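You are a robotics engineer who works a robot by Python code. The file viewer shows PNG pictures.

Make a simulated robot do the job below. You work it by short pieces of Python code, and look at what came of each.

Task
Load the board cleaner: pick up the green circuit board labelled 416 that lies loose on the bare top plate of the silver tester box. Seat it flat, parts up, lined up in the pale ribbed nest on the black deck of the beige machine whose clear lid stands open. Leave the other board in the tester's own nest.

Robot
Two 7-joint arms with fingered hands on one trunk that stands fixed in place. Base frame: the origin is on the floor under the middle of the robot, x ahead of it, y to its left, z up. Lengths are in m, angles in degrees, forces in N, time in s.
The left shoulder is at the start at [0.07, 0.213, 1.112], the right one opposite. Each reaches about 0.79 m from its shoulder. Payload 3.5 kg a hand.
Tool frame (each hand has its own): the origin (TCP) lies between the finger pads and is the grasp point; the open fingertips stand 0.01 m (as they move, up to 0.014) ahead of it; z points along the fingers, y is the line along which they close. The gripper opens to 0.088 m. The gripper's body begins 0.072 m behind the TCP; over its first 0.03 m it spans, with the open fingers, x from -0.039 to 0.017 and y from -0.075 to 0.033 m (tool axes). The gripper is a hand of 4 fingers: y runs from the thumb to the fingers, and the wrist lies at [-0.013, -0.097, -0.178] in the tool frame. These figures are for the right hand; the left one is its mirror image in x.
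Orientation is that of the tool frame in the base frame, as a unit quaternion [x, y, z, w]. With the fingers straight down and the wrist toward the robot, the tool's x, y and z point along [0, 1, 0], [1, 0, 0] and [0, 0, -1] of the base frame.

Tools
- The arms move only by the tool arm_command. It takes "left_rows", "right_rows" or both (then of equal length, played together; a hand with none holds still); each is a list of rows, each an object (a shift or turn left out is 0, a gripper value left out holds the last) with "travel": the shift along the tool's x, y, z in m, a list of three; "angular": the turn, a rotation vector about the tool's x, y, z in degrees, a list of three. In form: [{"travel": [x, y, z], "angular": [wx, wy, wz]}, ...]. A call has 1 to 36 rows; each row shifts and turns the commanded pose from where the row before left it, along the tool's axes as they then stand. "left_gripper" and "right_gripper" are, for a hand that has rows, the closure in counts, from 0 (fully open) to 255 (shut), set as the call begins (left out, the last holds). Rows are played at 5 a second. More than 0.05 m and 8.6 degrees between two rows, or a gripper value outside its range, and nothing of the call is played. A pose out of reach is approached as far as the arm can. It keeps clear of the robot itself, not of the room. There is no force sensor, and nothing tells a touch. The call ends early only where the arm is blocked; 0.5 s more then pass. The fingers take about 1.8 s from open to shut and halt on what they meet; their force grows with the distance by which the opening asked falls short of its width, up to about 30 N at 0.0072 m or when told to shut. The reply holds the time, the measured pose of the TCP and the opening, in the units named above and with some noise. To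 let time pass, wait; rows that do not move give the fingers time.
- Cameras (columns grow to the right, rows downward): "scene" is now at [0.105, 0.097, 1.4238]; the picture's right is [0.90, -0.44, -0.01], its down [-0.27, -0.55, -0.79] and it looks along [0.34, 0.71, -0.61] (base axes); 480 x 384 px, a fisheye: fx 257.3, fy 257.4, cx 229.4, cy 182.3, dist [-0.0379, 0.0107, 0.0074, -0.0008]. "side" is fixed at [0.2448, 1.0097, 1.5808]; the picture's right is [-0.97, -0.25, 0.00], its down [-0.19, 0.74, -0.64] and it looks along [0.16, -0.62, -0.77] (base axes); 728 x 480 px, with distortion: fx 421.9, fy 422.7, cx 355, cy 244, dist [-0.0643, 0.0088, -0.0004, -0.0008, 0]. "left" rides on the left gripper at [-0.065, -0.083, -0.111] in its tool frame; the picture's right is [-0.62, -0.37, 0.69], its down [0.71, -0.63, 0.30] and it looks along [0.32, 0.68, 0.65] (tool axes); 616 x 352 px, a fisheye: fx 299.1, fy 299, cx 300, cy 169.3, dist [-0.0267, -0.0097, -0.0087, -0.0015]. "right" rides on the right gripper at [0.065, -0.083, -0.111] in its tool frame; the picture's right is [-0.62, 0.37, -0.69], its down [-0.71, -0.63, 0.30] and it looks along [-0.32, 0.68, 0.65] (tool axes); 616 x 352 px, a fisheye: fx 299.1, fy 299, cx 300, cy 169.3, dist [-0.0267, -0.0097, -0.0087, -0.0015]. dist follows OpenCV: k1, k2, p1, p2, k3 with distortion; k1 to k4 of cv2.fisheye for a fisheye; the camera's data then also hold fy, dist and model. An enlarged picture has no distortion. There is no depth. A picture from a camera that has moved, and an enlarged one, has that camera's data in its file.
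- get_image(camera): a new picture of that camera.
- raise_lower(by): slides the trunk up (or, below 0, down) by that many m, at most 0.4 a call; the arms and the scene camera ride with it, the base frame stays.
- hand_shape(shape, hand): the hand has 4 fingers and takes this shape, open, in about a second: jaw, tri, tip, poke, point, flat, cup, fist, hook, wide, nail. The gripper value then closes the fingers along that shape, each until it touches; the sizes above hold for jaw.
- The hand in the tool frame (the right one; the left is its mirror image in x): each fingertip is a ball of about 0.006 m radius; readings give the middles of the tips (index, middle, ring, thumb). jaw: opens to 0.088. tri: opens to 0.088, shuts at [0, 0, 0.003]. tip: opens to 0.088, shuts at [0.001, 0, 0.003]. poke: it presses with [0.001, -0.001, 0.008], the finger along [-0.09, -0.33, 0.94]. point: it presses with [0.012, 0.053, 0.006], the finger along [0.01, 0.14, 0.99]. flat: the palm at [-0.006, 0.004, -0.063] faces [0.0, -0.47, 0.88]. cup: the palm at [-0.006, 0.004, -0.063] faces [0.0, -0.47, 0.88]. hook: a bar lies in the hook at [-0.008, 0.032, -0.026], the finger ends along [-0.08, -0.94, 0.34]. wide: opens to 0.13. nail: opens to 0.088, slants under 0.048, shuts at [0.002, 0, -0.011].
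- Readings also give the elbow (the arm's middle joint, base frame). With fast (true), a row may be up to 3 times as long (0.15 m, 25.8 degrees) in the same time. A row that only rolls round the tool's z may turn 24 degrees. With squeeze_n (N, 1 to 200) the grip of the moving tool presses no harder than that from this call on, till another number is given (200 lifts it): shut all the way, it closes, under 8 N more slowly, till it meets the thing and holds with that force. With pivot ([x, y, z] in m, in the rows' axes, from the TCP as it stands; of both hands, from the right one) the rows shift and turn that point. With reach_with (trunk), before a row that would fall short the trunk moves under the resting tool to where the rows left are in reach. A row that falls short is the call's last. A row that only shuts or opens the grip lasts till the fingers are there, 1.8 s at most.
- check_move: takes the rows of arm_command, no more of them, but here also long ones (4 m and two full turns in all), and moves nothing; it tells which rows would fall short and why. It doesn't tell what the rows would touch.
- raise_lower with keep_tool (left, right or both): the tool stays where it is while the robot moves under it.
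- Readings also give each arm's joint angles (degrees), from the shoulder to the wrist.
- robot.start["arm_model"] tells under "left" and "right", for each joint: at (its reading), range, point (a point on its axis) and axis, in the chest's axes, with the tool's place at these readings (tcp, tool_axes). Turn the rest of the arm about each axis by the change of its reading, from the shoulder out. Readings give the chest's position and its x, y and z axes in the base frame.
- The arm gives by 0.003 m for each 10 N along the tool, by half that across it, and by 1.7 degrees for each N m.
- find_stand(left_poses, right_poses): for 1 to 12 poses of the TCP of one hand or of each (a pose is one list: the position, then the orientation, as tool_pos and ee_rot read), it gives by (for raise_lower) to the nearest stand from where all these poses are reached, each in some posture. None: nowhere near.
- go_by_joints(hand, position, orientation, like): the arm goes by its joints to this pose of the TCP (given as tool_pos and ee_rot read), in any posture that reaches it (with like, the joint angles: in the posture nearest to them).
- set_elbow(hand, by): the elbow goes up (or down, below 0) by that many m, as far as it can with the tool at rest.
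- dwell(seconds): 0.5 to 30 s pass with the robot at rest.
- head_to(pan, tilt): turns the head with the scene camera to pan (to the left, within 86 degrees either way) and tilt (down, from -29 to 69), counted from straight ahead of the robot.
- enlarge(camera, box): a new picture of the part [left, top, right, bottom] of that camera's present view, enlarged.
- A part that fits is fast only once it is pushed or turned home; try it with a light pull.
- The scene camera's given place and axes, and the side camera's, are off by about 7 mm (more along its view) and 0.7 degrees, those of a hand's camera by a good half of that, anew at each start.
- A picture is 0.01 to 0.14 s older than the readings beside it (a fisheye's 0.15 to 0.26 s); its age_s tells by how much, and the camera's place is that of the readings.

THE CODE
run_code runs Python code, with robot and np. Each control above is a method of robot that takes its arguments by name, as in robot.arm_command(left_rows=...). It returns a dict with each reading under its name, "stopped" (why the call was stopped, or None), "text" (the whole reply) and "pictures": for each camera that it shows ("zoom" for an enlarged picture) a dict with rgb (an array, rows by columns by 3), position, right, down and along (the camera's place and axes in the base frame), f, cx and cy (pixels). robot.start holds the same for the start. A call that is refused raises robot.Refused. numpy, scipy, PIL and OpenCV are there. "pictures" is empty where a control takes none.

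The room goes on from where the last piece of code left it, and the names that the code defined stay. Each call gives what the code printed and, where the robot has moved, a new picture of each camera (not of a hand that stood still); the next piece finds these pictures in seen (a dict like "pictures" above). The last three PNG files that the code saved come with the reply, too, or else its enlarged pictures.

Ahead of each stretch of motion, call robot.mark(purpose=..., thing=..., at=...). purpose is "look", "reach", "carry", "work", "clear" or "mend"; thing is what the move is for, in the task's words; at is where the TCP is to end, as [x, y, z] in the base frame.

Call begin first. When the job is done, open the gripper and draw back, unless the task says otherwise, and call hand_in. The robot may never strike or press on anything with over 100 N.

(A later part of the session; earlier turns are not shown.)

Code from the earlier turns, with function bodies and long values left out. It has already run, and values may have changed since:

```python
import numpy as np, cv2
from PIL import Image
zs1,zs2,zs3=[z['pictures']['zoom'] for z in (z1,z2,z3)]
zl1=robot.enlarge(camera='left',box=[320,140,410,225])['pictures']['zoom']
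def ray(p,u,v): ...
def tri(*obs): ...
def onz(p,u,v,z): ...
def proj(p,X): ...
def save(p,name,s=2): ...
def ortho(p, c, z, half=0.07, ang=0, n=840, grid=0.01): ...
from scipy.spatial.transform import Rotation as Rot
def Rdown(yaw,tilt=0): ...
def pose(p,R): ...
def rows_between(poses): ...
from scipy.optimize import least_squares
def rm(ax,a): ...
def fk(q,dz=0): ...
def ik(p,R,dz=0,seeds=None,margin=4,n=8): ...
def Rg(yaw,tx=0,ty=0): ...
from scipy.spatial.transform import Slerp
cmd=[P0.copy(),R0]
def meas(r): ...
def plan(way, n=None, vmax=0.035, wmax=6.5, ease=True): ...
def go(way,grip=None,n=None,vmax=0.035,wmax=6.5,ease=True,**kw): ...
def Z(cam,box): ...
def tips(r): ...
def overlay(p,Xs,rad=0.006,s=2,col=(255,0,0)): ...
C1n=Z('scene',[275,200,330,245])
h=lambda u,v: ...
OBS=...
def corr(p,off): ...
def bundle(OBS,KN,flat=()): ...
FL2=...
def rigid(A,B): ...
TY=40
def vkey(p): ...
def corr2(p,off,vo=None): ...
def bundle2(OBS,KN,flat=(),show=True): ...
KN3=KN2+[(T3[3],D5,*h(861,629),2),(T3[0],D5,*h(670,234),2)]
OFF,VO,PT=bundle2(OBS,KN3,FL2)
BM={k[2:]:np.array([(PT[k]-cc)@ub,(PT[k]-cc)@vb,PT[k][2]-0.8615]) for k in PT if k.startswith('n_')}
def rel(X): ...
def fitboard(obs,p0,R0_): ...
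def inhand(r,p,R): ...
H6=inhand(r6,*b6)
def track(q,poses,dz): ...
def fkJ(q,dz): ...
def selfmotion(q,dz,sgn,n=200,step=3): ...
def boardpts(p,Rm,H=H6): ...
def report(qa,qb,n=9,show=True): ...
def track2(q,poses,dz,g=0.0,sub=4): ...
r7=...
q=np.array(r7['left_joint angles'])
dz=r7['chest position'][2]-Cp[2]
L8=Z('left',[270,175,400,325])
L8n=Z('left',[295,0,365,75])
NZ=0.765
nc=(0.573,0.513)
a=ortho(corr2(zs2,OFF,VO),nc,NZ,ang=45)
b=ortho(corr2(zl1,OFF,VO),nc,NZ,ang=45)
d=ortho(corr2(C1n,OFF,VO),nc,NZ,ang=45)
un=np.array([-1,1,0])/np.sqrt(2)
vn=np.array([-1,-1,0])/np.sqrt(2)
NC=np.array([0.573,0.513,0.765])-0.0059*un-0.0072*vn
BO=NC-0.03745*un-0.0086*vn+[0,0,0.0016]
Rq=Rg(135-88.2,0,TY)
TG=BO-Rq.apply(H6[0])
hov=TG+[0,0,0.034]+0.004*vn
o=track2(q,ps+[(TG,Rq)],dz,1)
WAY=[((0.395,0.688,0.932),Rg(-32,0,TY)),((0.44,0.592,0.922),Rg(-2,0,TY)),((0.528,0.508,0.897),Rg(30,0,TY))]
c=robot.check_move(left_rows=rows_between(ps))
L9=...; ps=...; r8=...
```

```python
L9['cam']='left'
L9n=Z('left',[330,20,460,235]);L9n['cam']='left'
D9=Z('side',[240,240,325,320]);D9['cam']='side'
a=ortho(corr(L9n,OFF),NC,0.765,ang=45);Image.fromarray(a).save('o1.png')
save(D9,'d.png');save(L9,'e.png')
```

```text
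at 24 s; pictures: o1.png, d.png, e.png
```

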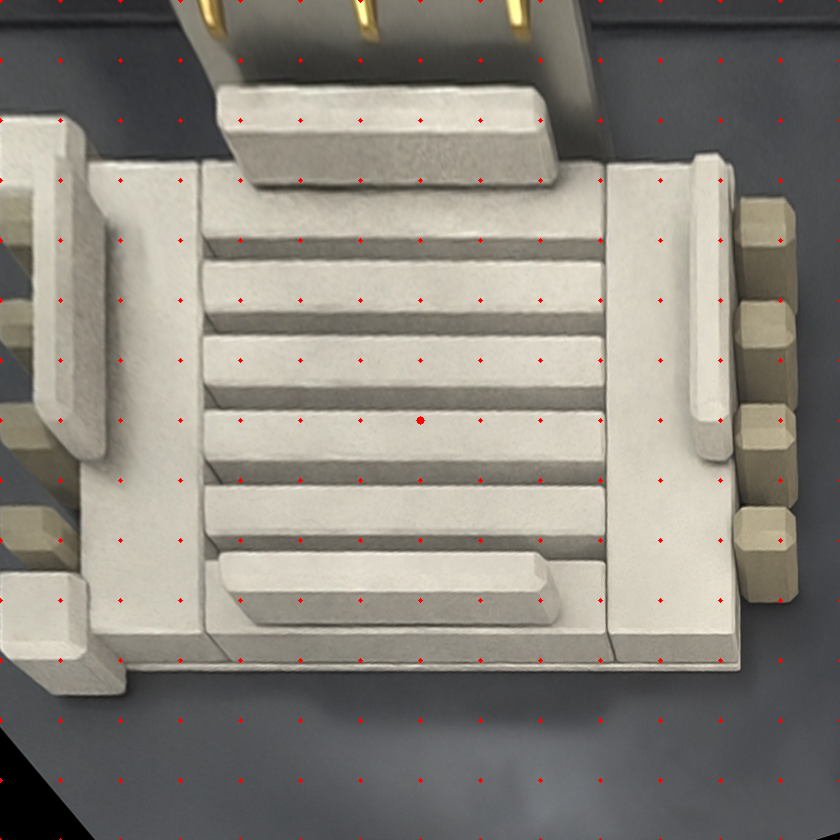

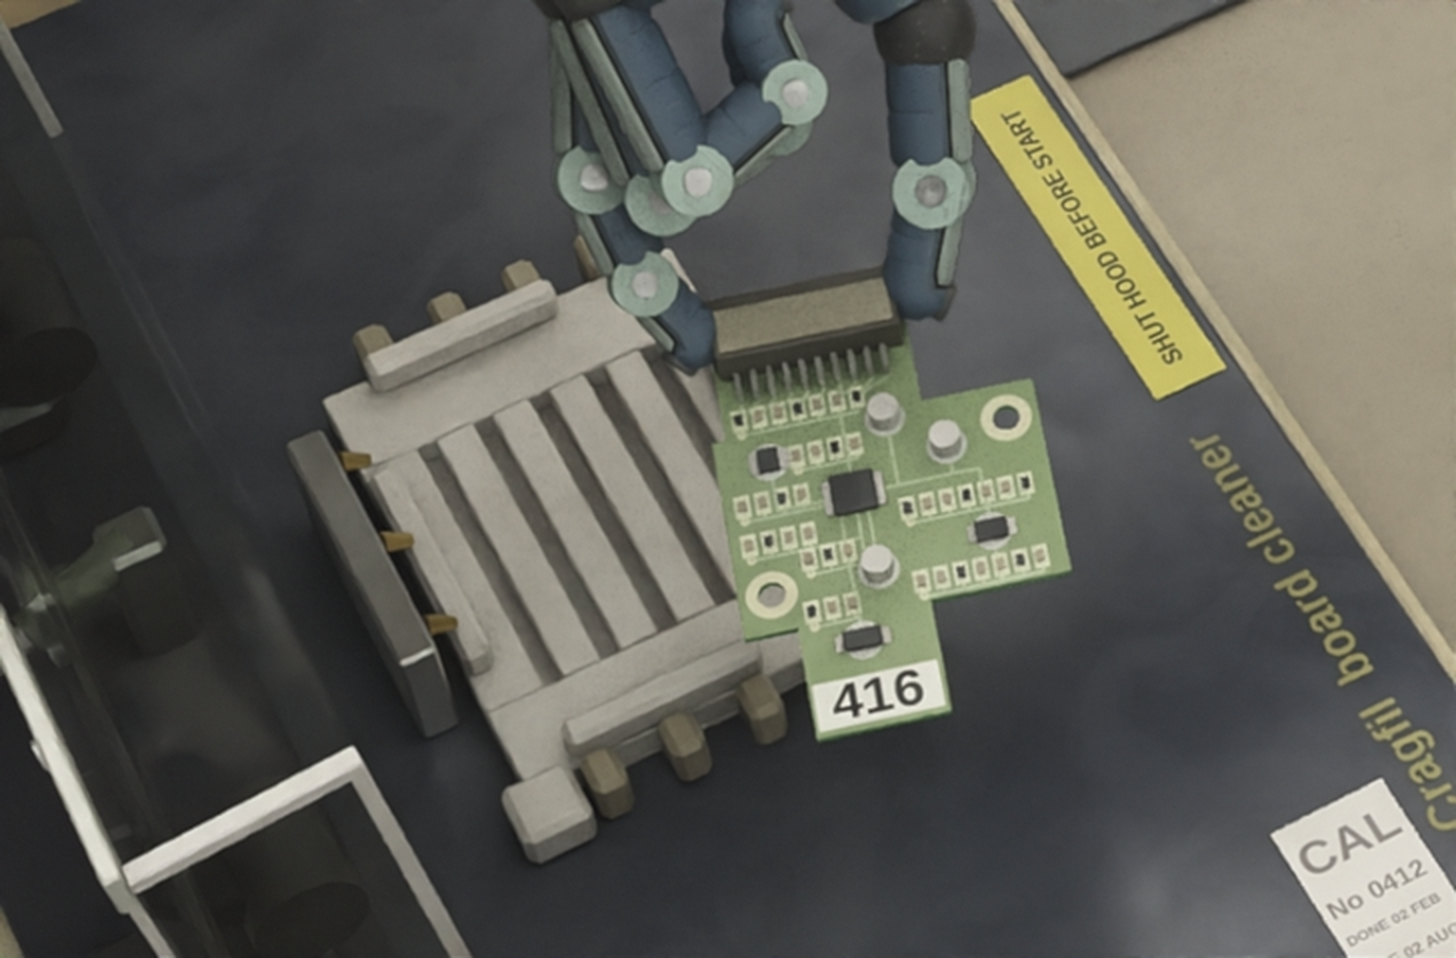

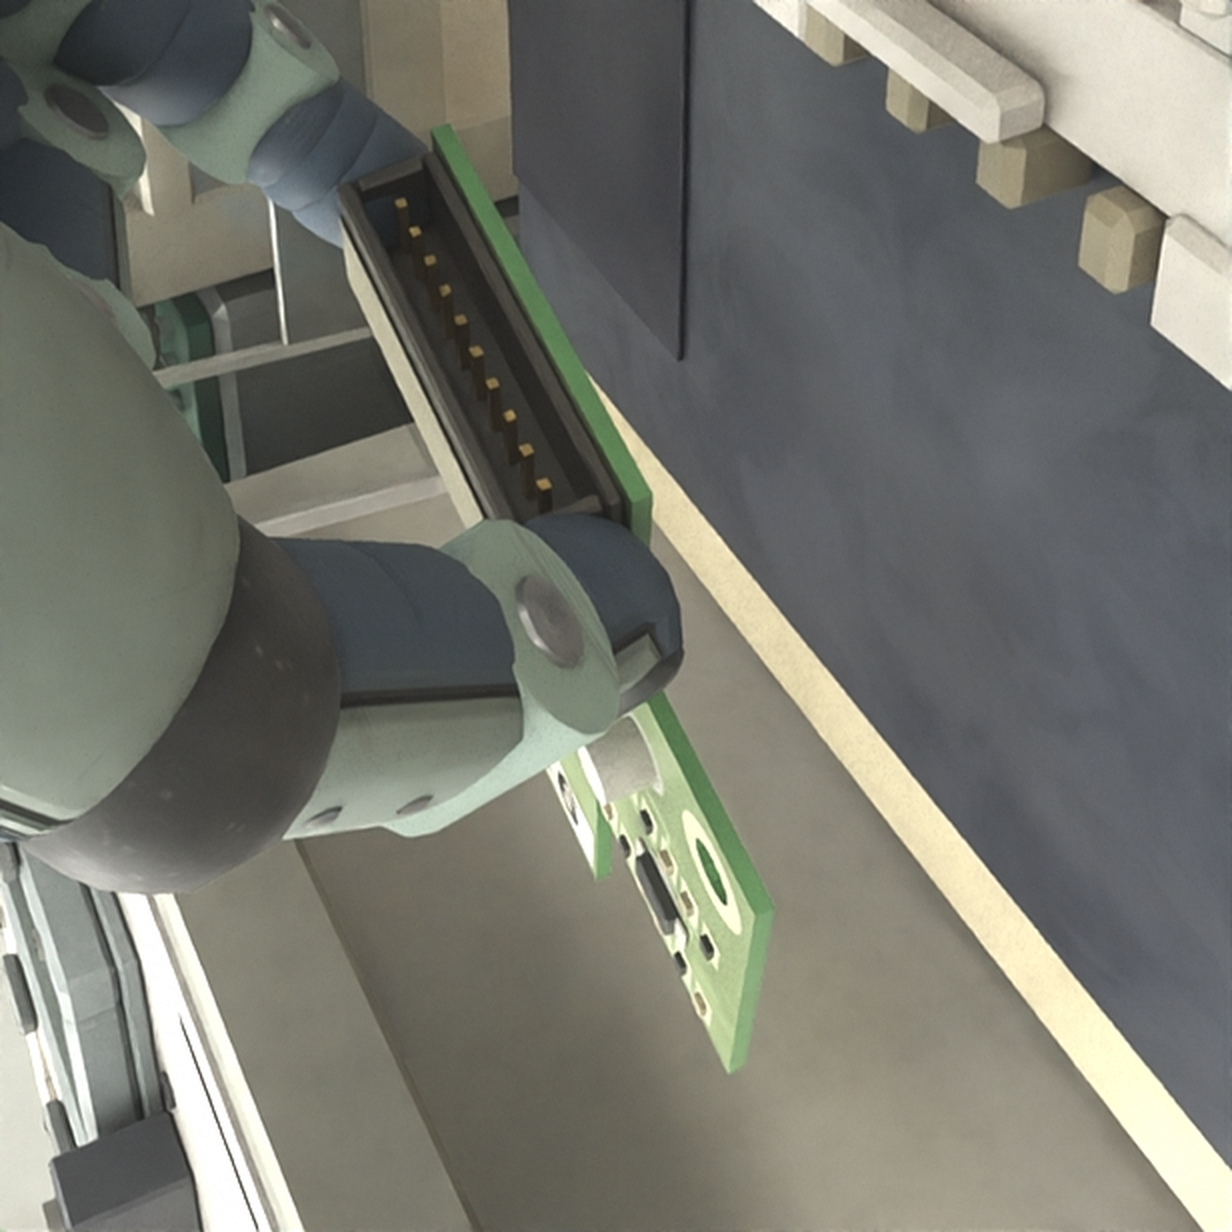

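```python
def o2src(p,c,z,u,v,half=0.07,n=840,ang=45):
    a=np.radians(ang);U=np.array([np.cos(a),np.sin(a),0]);Rr=np.array([np.sin(a),-np.cos(a),0])
    X=np.array([c[0],c[1],z])+(u-n/2+.5)*2*half/n*Rr-(v-n/2+.5)*2*half/n*U
    return tuple(proj(p,X)[0])
nk=['s_rl','s_rr','s_fl','s_fr','s_RR','s_FR']
views=[(zs2,corr2(zs2,OFF,VO),nc,[(261,151),(652,151),(260,604),(651,604),(775,150),(777,604)]),
(zl1,corr2(zl1,OFF,VO),nc,[(258,148),(652,151),(257,604),(649,604),(774,151),(774,605)]),
(L8n,corr(L8n,OFF),nc,[(251,146),(646,145),(251,600),(643,599),(768,145),(769,598)]),
(C1n,corr2(C1n,OFF,VO),nc,[(256,148),(650,150),(256,603),(649,603),(773,151),(772,604)]),
(L9n,corr(L9n,OFF),NC,[(200,162),(605,163),(204,630),(607,632),(733,165),(738,633)])]
for i,k in enumerate(nk): OBS[k]=[(p,*o2src(cp,c,0.765,*uv[i])) for p,cp,c,uv in views]
hb={'C':((757,911),(1031,379)),'hole2':((711,872),(1005,417)),'B':((730,1073),(1070,569)),'lab_b':((595,879),(950,711))}
for k,(a,b) in hb.items(): OBS['h_'+k]=[(L9,*h(*a)),(D9,*h(*b))]
FL3=[FL2[0],FL2[1],tuple(nk)+('FR','RR'),FL2[3]]
OFF0,VO0,PT0=OFF,VO,PT
OFF,VO,PT=bundle2(OBS,KN3,FL3,show=False)
for k in nk+['n_hole2','n_t1','pin1','pin3']: print(k,PT[k])
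ob=[(k,L9,*h(*a)) for k,(a,b) in hb.items()]+[(k,D9,*h(*b)) for k,(a,b) in hb.items()]+[('F',L9,*h(431,130)),('E',L9,*h(632,500)),('hole1',D9,*h(771,594)),('lab_a',D9,*h(817,738)),('sh',D9,*h(745,638)),('D',D9,*h(919,399))]
b9=fitboard(ob,meas(r8)[0],Rot.from_euler('z',115,degrees=True));H9=inhand(r8,*b9)
c9=corr(L9n,OFF)
NP=np.array([PT[k] for k in nk]);Ncen=NP[:4].mean(0);print('nest',Ncen,np.linalg.norm(NP[0]-NP[1]),np.linalg.norm(NP[0]-NP[2]),np.degrees(np.arctan2(*(NP[0]+NP[2]-NP[4]-NP[5])[1::-1])),np.degrees(np.arctan2(*(NP[0]+NP[1]+NP[4]-NP[2]-NP[3]-NP[5])[1::-1])))
def fitnest(cam,uv):
    def f(x): return (proj(cam,Ncen+x[:3]+Rot.from_euler('z',x[3]).apply(NP-Ncen))-uv).ravel()
    s=least_squares(f,np.zeros(4),x_scale=[.001]*3+[.01]);print('nest as seen',Ncen+s.x[:3],np.degrees(s.x[3]).round(2),np.abs(s.fun).max().round(1));return Ncen+s.x[:3]
N9=fitnest(c9,np.array([OBS[k][4][1:] for k in nk]))
print('tips in board',[(b9[1].inv().apply(t-b9[0])*1000).round(1) for t in tips(r8)[[0,3]]])
```

```text
side [ 0.2 -1.4 -4.5] [ 0.16 -0.34  0.21]
scene [-2.8 -1.8  4.1] [-0.49 -0.1   0.31]
left [-1.7 -2.9 -7.2] [-0.15  0.03  0.33]
('left', np.float64(0.12), np.float64(0.77), np.float64(0.95)) [-0.1 -0.2  0.2] [ 0.02  0.02 -0.02]
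('left', np.float64(0.15), np.float64(0.7), np.float64(0.99)) [ 0.3 -0.8  0.1] [-0.05 -0.03 -0.16]
('left', np.float64(0.17), np.float64(0.73), np.float64(0.96)) [-0.5  0.6 -1. ] [ 0.   -0.02  0.05]
('left', np.float64(0.22), np.float64(0.73), np.float64(0.97)) [-0.3 -0.1 -0. ] [ 0.04 -0.05 -0.02]
('left', np.float64(0.25), np.float64(0.39), np.float64(1.24)) [-0.1  0.2 -0.1] [-0.04 -0.    0.08]
('left', np.float64(0.52), np.float64(0.36), np.float64(0.89)) [ 1.  -0.2  0.3] [0.03 0.07 0.02]
('scene', np.float64(0.1), np.float64(0.1), np.float64(1.37)) [0. 0. 0.] [-0.02  0.01  0.  ]
('scene', np.float64(0.1), np.float64(0.1), np.float64(1.42)) [-0.1 -0.1 -0. ] [ 0.01 -0.01  0.  ]
s_rl [0.5853 0.5642 0.7668]
s_rr [0.6317 0.5179 0.7668]
s_fl [0.532  0.5108 0.7668]
s_fr [0.5783 0.4646 0.7668]
s_RR [0.6462 0.5035 0.7668]
s_FR [0.5932 0.4497 0.7667]
n_hole2 [0.274  0.8228 0.8615]
n_t1 [0.2855 0.7716 0.8707]
pin1 [0.6266 0.525  0.7823]
pin3 [0.5954 0.5561 0.7823]
board [0.5295 0.5123 0.8406] yaw,pitch(down+),roll [118.45   7.92   0.74] res 0.6 0.29
in hand [-1.9  0.   8.2] [-164.3   -3.4  -73.4]
nest [0.5818 0.5144 0.7668] 0.06549117851214382 0.0755120608739379 135.0579843453054 45.13553922222287
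nest as seen [0.5815 0.5138 0.7689] 0.05 1.3
tips in board [array([ -2. , -19.9,   4.9]), array([-3.5, 22. ,  5.8])]
at 24 s; pictures: none, as the robot has not moved
```

```python
def goal(Ncen,H,r):
    tp,tR=meas(r)
    yb=(tR*H[1]).as_euler('ZYX',degrees=True)[0]
    Rq=Rot.from_euler('z',135.05-yb,degrees=True)*tR
    # the board will swing flat about the line of the two tips: keep that line's place on the board
    piv=np.array(r['left_fingertips'])[[0,3]].mean(0)
    pb=H[1].inv().apply(piv-H[0])
    BO=Ncen-0.03745*un-0.0086*vn+[0,0,0.0016]+0.0012*un+0.0006*vn
    return BO+pb[0]*un+pb[1]*vn+[0,0,pb[2]]-Rq.apply(piv),Rq,pb
TG,Rq,pb=goal(np.array([0.5816,0.514,0.768]),H9,r8);print(TG,pb,(Rq*Rg(45,0,TY).inv()).as_rotvec(degrees=True))
hov=TG+[0,0,0.028]+0.001*vn
way=[(0.45*cmd[0]+0.55*hov+[0,0,0.004],Slerp([0,1],Rot.concatenate([cmd[1],Rq]))(0.65)),(hov,Rq)]
c=robot.check_move(left_rows=rows_between(plan(way,n=8)+[(TG,Rq),(TG+[0.004,0,-0.003],Rq)]));print(c['text'].split('\n')[0])
if 'every row is in reach' in c['text']:
    robot.mark(purpose='carry',thing='green circuit board 416',at=[float(v) for v in TG])
    r10=go(way,n=8);print(r10['left_joint angles'],r10['left_fingertips'])
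    L10=Z('left',[270,175,400,325]);L10n=Z('left',[280,150,450,350]);D10=Z('side',[232,240,312,318])
    for p,c_ in ((L10,'left'),(L10n,'left'),(D10,'side')): p['cam']=c_
    save(D10,'d.png');save(L10,'e.png');save(L10n,'f.png')
```

```text
[0.6162 0.4908 0.7767] [-0.0027  0.0011  0.0054] [0.0651 0.2461 2.0179]
every row is in reach
rows 8 stopped None pos [0.6155 0.4911 0.8044] err mm [ 0.   1.  -0.3] rot err [ 0.04 -0.12 -0.59] w 0.0283
[99.4, -1.9, -36.0, 43.0, 26.6, -49.1, 9.2] [[-0.0002, 0.0199, 0.0031], [0.0075, -0.0017, -0.0489], [0.0213, -0.0034, -0.056], [-0.0005, -0.0205, 0.0036]]
at 27 s; pictures: scene, left, side, d.png, e.png, f.png
```

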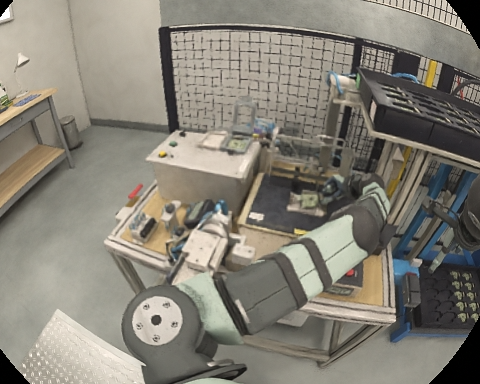

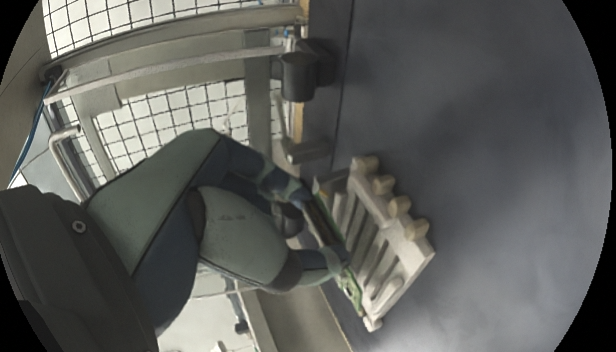

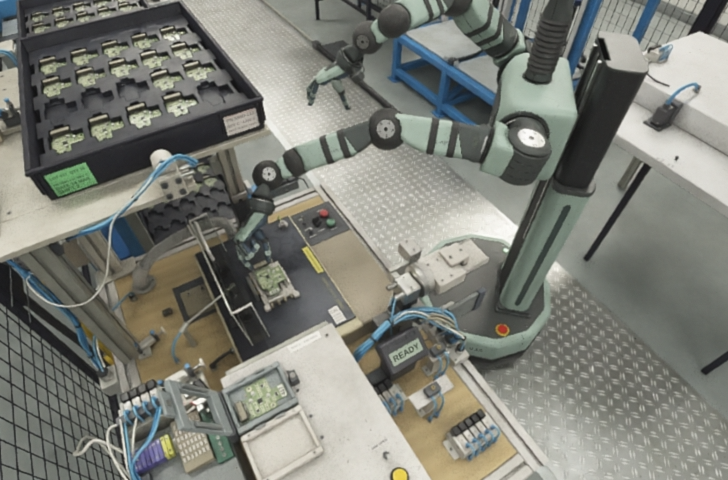

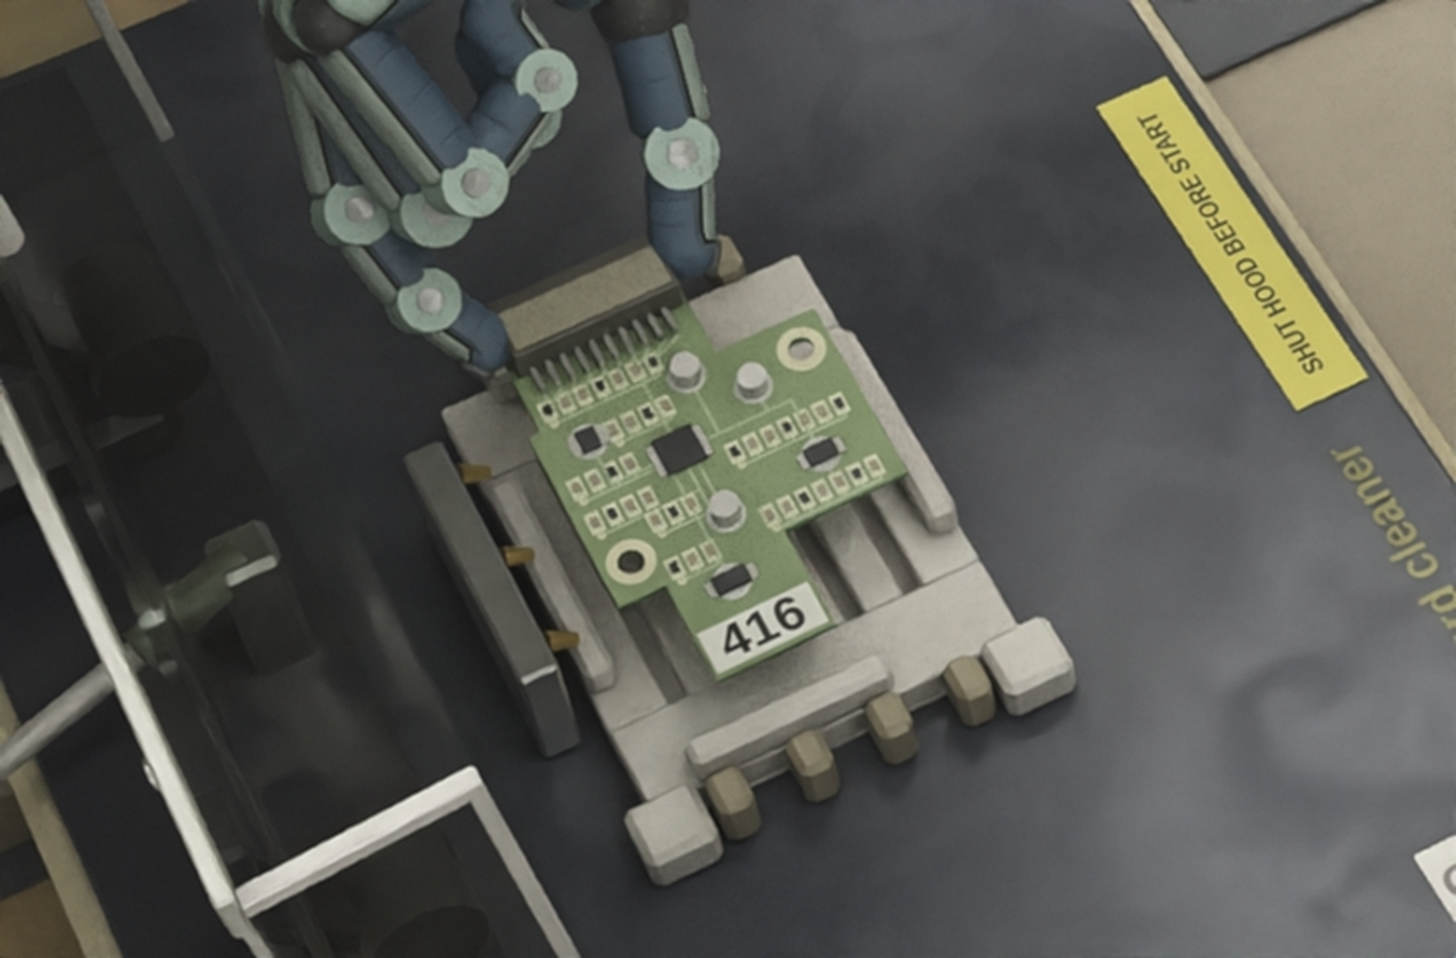

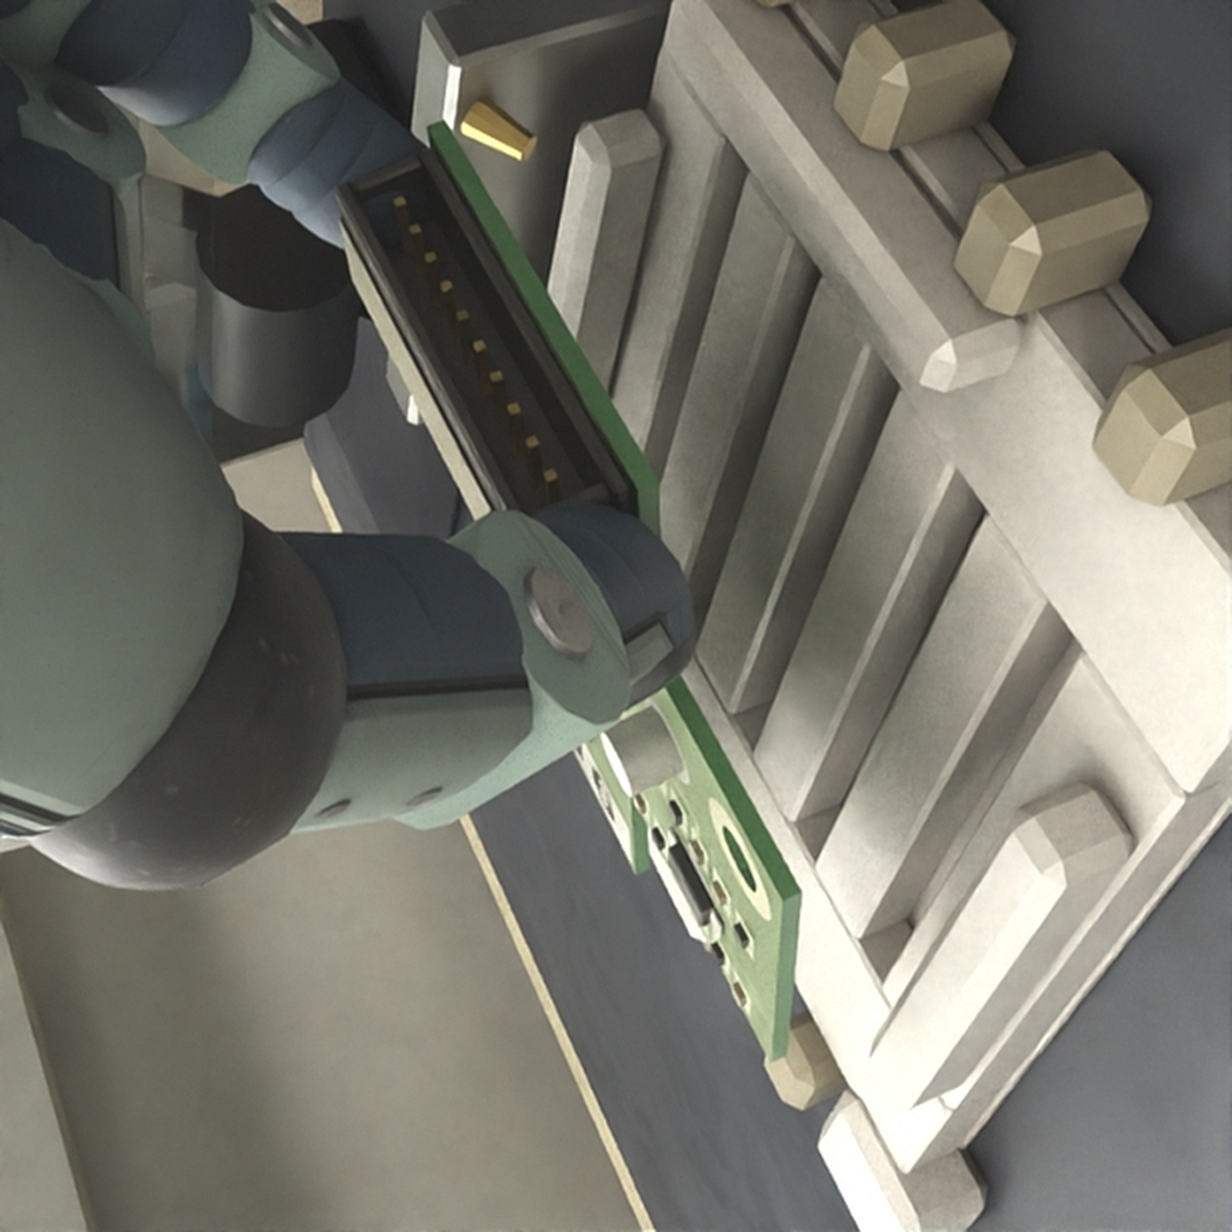

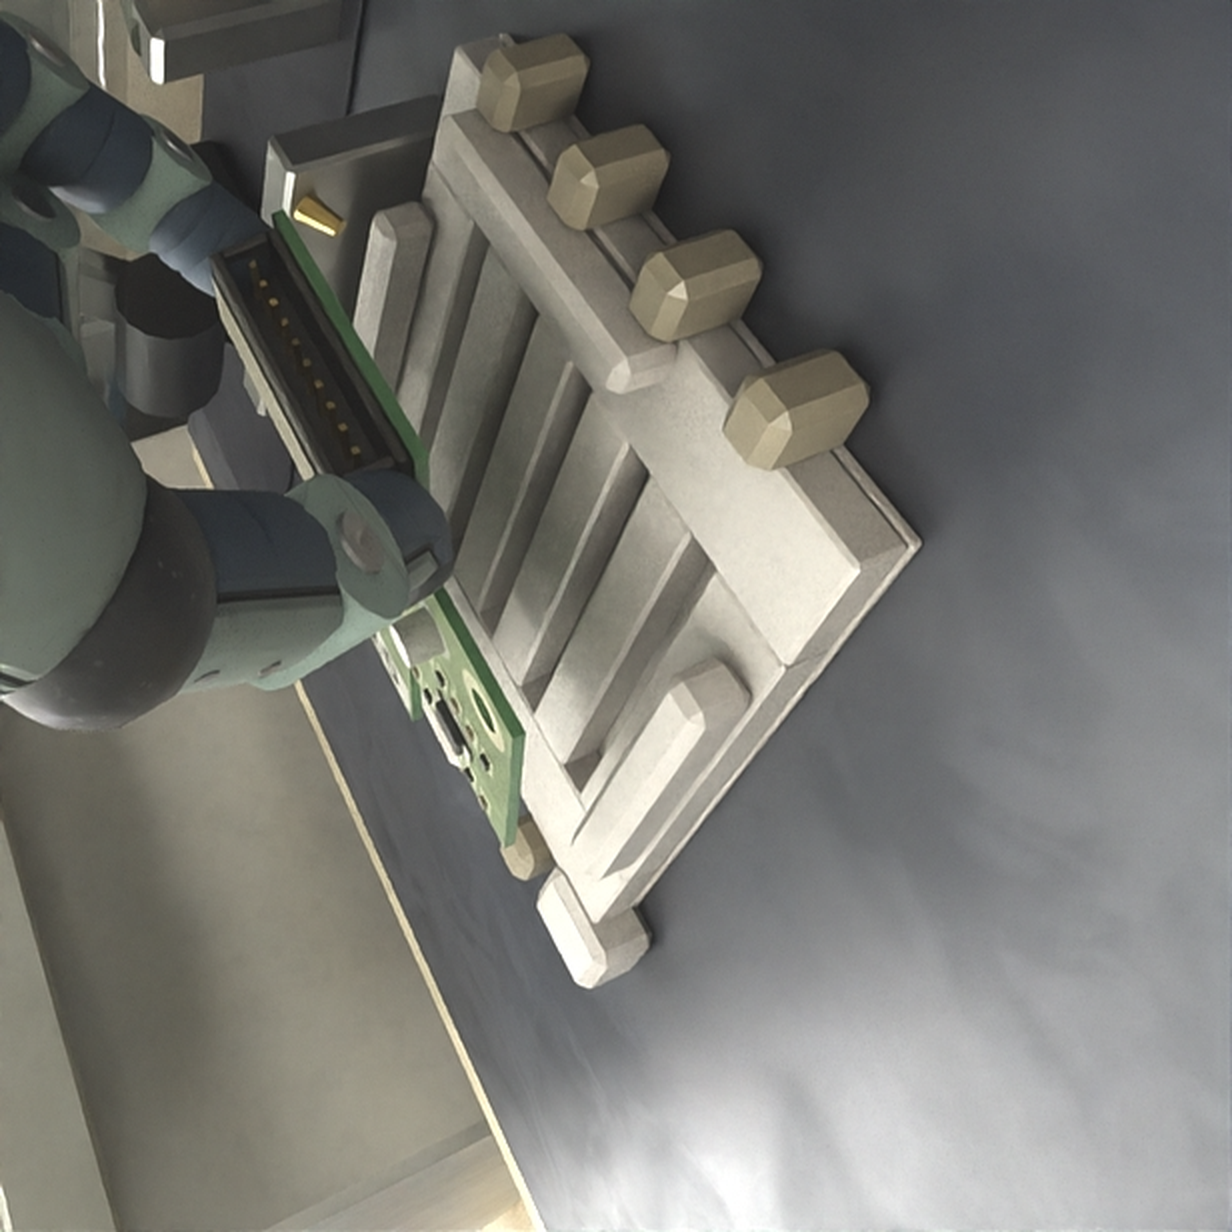

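```python
hb={'C':((781,897),(817,310)),'hole2':((739,858),(801,348)),'B':((771,1060),(907,471)),'lab_b':((636,874),(831,625))}
ob=[(k,L10,*h(*a)) for k,(a,b) in hb.items()]+[(k,D10,*h(*b)) for k,(a,b) in hb.items()]+[('F',L10,*h(429,127)),('E',L10,*h(638,492)),('hole1',D10,*h(631,561)),('lab_a',D10,*h(718,679)),('sh',D10,*h(619,606)),('D',D10,*h(716,354))]
b10=fitboard(ob,meas(r10)[0],Rot.from_euler('z',135,degrees=True));H10=inhand(r10,*b10)
nob=[('s_FR',L10n,*h(858,568)),('s_fr',L10n,*h(785,664)),('s_rr',L10n,*h(431,162)),('s_RR',L10n,*h(456,49)),('s_FR',D10,*h(797,256)),('s_RR',D10,*h(442,413)),('s_fl',D10,*h(976,559)),('s_rl',D10,*h(613,731)),('s_fr',D10,*h(838,326))]
def fitnest2(nob):
    def f(x): return np.concatenate([(proj(corr(p,OFF),Ncen+x[:3]+Rot.from_euler('z',x[3]).apply(PT[k]-Ncen))[0]-[u,v])/np.hypot(1.3,p['f']/np.linalg.norm(Ncen-p['position'])*0.0003) for k,p,u,v in nob])
    s=least_squares(f,np.zeros(4),x_scale=[.001]*3+[.01]);print('nest',Ncen+s.x[:3],np.degrees(s.x[3]).round(2),s.fun.round(1));return Ncen+s.x[:3]
N10=fitnest2(nob);fitnest2(nob[:4])
def inn(X,N): return (np.array([(X-N)@un,(X-N)@vn,X[2]-N[2]])*1000).round(1)
for k in ('E','F','sh','lab_a','lab_b','B','C'): print(k,inn(b10[0]+b10[1].apply(BM[k]),N10))
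print('tips',[inn(t,N10) for t in tips(r10)[[0,3]]])
TG,Rq,pb=goal(N10,H10,r10);print(TG,TG-meas(r10)[0],pb,(meas(r10)[1].inv()*Rq).as_rotvec(degrees=True))
```

```text
board [0.6145 0.4927 0.7951] yaw,pitch(down+),roll [136.03  10.25  -0.34] res 1.4 0.51
in hand [-4.6  0.5  8.3] [162.5   2.1  76.4]
nest [0.5815 0.5146 0.7666] 0.21 [ 0.3 -0.6 -0.3  1.2 -0.  -0.7 -0.2 -0.5 -0.6 -0.8 -0.2 -0.2  1.3  0.6
 -0.3  1.   0.3 -0.1]
nest [0.5812 0.5153 0.7661] 0.21 [ 0.  -0.7 -0.4  0.9  0.3 -0.3  0.2  0.1]
E [-45.6   9.3  29.6]
F [-44.9 -26.4  29.8]
sh [ 19.9 -27.6  18.1]
lab_a [ 41.3 -17.7  14.1]
lab_b [41.1  5.8 13.9]
B [18.8 31.2 17.7]
C [-20.1  30.3  24.8]
tips [array([-37.9, -27.2,  35.4]), array([-39.6,  13.1,  34.7])]
[0.6146 0.4922 0.7774] [-0.0009  0.0011 -0.027 ] [-0.0011  0.0008  0.0064] [-0.6311 -0.0038  0.7493]
at 27 s; pictures: none, as the robot has not moved
```

```python
cmd[0],cmd[1]=meas(r10)
Rq2=Rot.from_euler('z',-0.8,degrees=True)*cmd[1]
way=[(TG+[0,0,0.017],Rq2),(TG,Rq2)]
robot.mark(purpose='carry',thing='green circuit board 416',at=[float(v) for v in TG])
r11=go(way,n=9);print(r11['left_joint angles'],r11['left_fingertips'])
L11=Z('left',[270,130,420,330]);D11=Z('side',[232,243,312,321])
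for p,c_ in ((L11,'left'),(D11,'side')): p['cam']=c_
save(D11,'d.png');save(L11,'e.png')
```

```text
rows 9 stopped None pos [0.6134 0.4943 0.7787] err mm [-1.2  2.1  1.3] rot err [0.01 0.   0.02] w 0.0283
[96.3, -1.1, -35.3, 41.6, 26.5, -47.4, 10.6] [[-0.0002, 0.0199, 0.0031], [0.0075, -0.0017, -0.0489], [0.0213, -0.0034, -0.056], [-0.0005, -0.0205, 0.0036]]
at 29 s; pictures: scene, left, side, d.png, e.png
```

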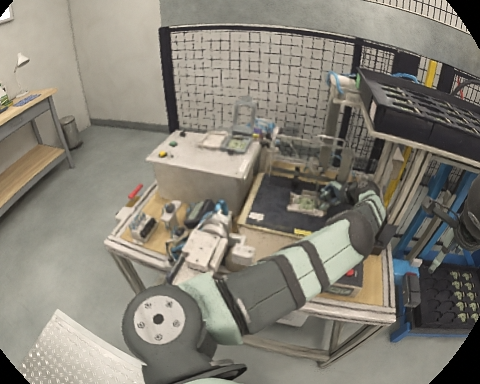

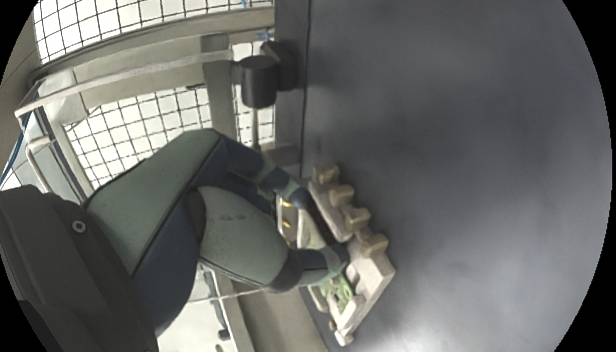

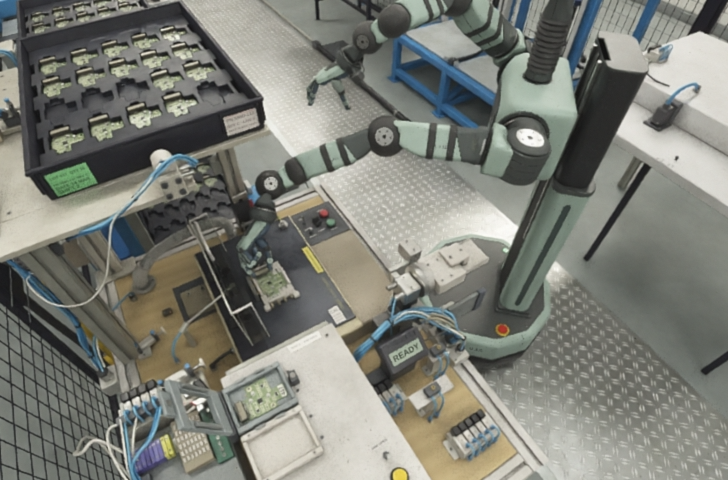

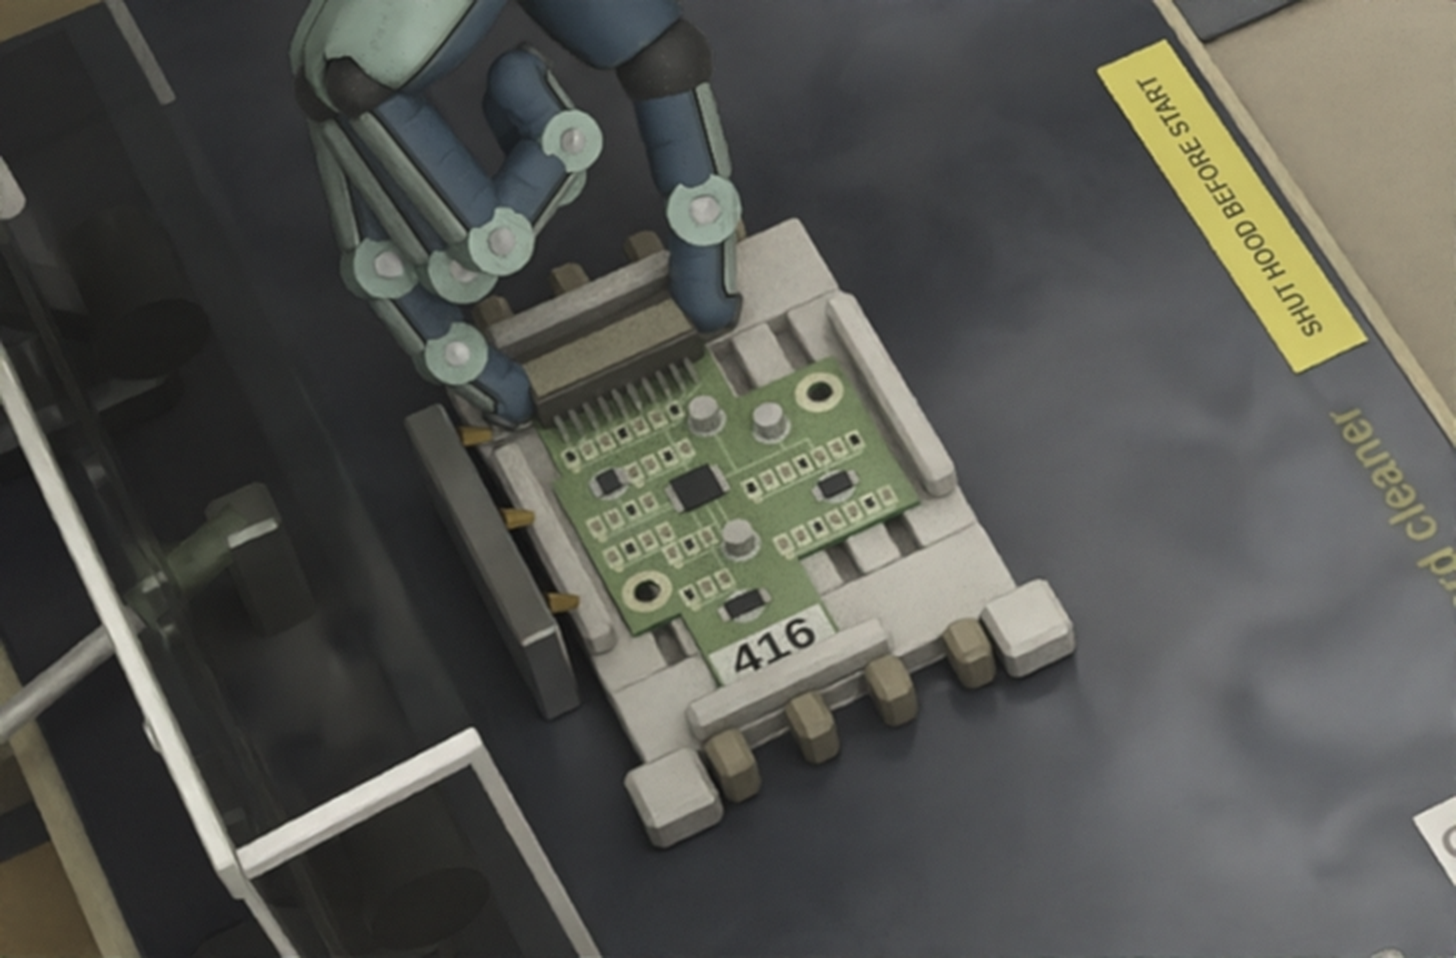

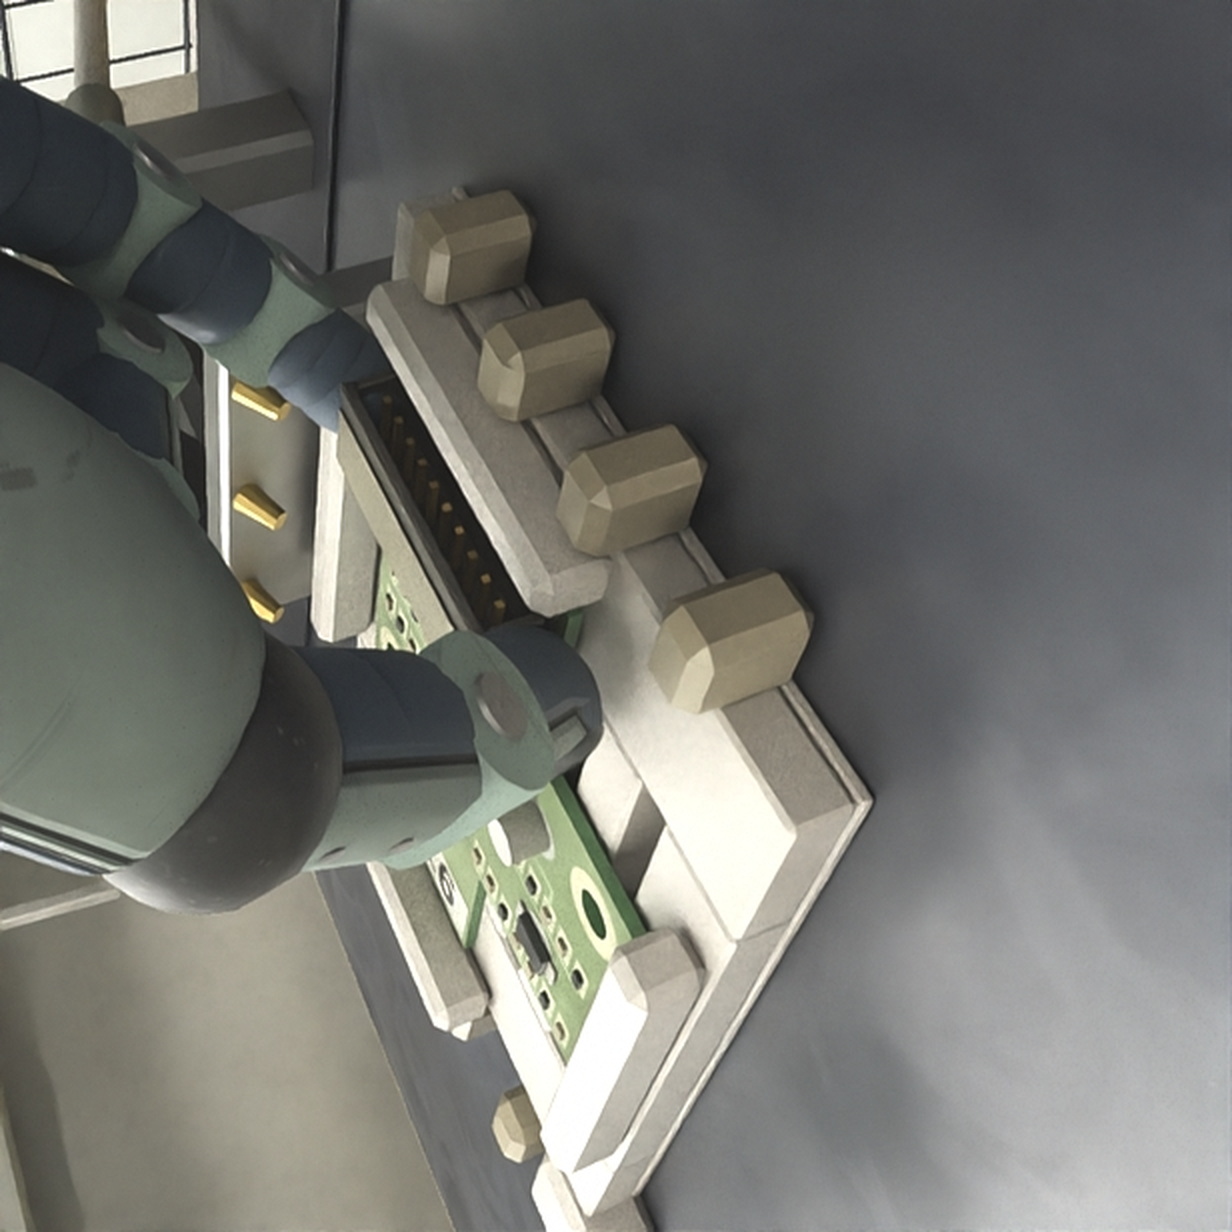

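```python
ob=[('hole2',L11,*h(594,913)),('lab_b',L11,*h(465,944)),('hole2',D11,*h(820,391)),('hole1',D11,*h(646,591)),('B',D11,*h(920,503)),('C',D11,*h(833,357)),('sh',D11,*h(634,634)),('D',D11,*h(737,398)),
('t2',L11,*h(339,410)),('t1',D11,*h(536,398)),('t2',D11,*h(522,368)),('t4',D11,*h(695,328))]
b11=fitboard(ob,meas(r11)[0],Rot.from_euler('z',135,degrees=True));H11=inhand(r11,*b11)
nob=[('s_FR',L11,*h(793,832)),('s_fr',L11,*h(736,939)),('s_RR',L11,*h(399,205)),('s_FR',D11,*h(797,219)),('s_fl',D11,*h(976,521)),('s_rl',D11,*h(613,693)),('s_fr',D11,*h(838,289))]
N11=fitnest2(nob)
for k in ('E','F','sh','lab_a','lab_b','B','C'): print(k,inn(b11[0]+b11[1].apply(BM[k]),N11))
print('tips',[inn(t,N11) for t in tips(r11)[[0,3]]])
```

```text
board [0.6131 0.4948 0.7686] yaw,pitch(down+),roll [135.37   0.68  -0.25] res 1.2 0.5
in hand [-6.1  0.1  8.1] [168.2   1.9  62.6]
nest [0.5818 0.5141 0.766 ] 0.08 [ 0.3 -0.5 -0.4  0.8 -0.2 -0.7 -0.4 -0.9  1.1  0.7 -0.4  0.8  0.3 -0.2]
E [-42.4   8.7   2.6]
F [-42.1 -26.9   2.7]
sh [ 23.7 -28.9   2. ]
lab_a [ 45.6 -19.2   1.6]
lab_b [45.7  4.3  1.5]
B [23.4 29.9  1.7]
C [-16.3  29.5   2.2]
tips [array([-33.9, -28.2,  10.3]), array([-35. ,  12.2,   9.6])]
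at 29 s; pictures: none, as the robot has not moved
```

```python
robot.mark(purpose='carry',thing='green circuit board 416',at=[float(v) for v in meas(r11)[0]+[0,0,-0.001]-0.0008*un])
r=go([(cmd[0]+[0,0,-0.0011]-0.0008*un,cmd[1])],n=2,ease=False)
out=np.array([0.515,0.46,0.872])
robot.mark(purpose='clear',thing='green circuit board 416',at=[float(v) for v in out])
r12=robot.arm_command(left_rows=[{'travel':[0,0,0]}],left_gripper=132)
print(r12['left_width'],r12['left_fingertips'],r12['left_tool_pos'])
D12=Z('side',[232,243,312,321]);L12=Z('left',[270,130,420,330])
```

```text
rows 2 stopped None pos [0.6153 0.4922 0.777 ] err mm [0.2 0.5 0.7] rot err [-0.11 -0.09 -0.07] w 0.0282
0.0439 [[0.0004, 0.0287, 0.0033], [0.0069, -0.004, -0.0397], [0.0212, -0.0055, -0.0469], [0.0007, -0.0285, 0.0023]] [0.6151, 0.4929, 0.7771]
at 31 s; pictures: scene, left, side, 135_zoom.png, 136_zoom.png
```

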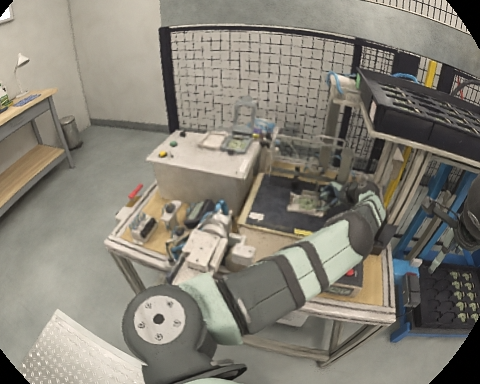

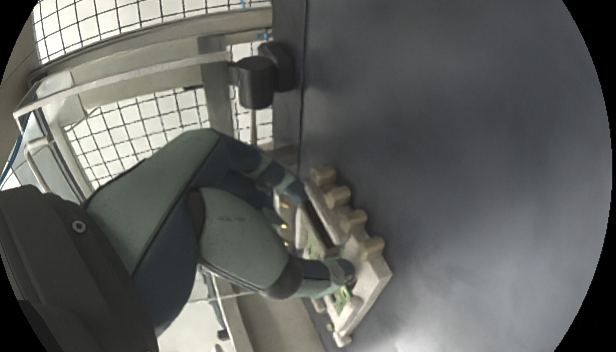

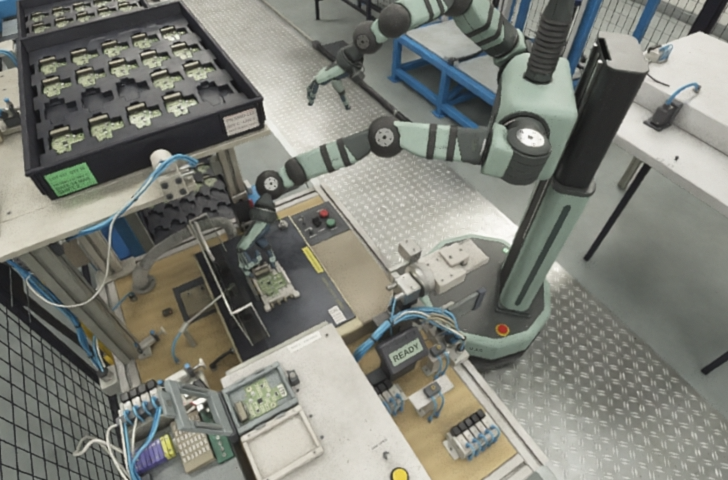

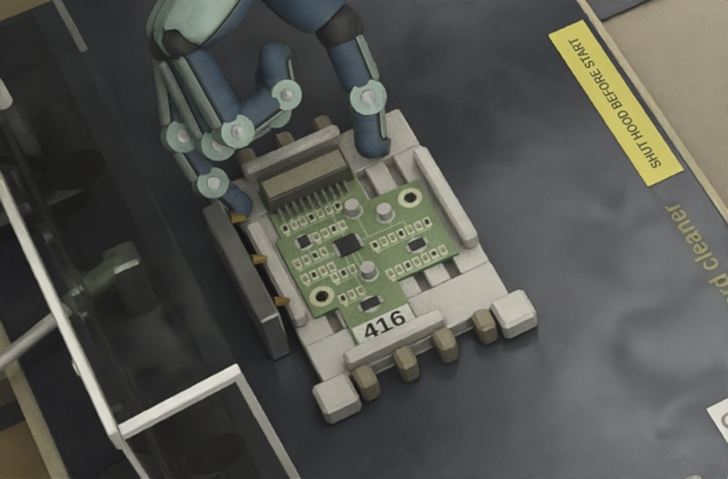

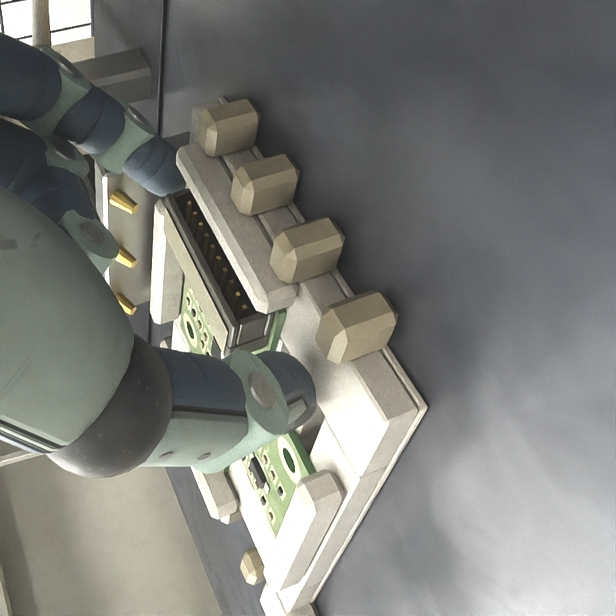

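```python
p=cmd[0].copy();Rn=cmd[1]
out=np.array([0.49,0.42,0.875])
robot.mark(purpose='clear',thing='green circuit board 416',at=[float(v) for v in out])
w1=[(p+[0,0,0.014],Rn),(p+[0,0,0.032]+0.012*vn,Rn)]
w2=[(np.array([0.555,0.45,0.838]),Rn),(out,Rg(40,0,35))]
c=robot.check_move(left_rows=rows_between([tuple(cmd)]+w1+w2));print(c['text'].split('\n')[0])
if 'every row is in reach' in c['text']:
    r=go(w1,n=4)
    r13=go(w2,n=8,grip=0);print(r13['left_joint angles'],r13['left_elbow'])
    D13=Z('side',[232,243,312,321]);L13=Z('left',[300,110,450,330]);D14=Z('side',[150,290,460,480])
```

```text
every row is in reach
rows 4 stopped None pos [0.6063 0.4853 0.8076] err mm [-0.4  2.1 -0.7] rot err [ 0.08 -0.05  0.16] w 0.0428
rows 8 stopped None pos [0.4895 0.4235 0.8745] err mm [-0.5  3.5 -0.5] rot err [-0.43  0.08  0.26] w 0.0816
[140.1, -13.0, -17.6, 105.7, 28.0, -18.7, 11.5] [0.2769, 0.1533, 1.2134]
at 35 s; pictures: scene, left, side, 141_zoom.png, 142_zoom.png, 143_zoom.png
```

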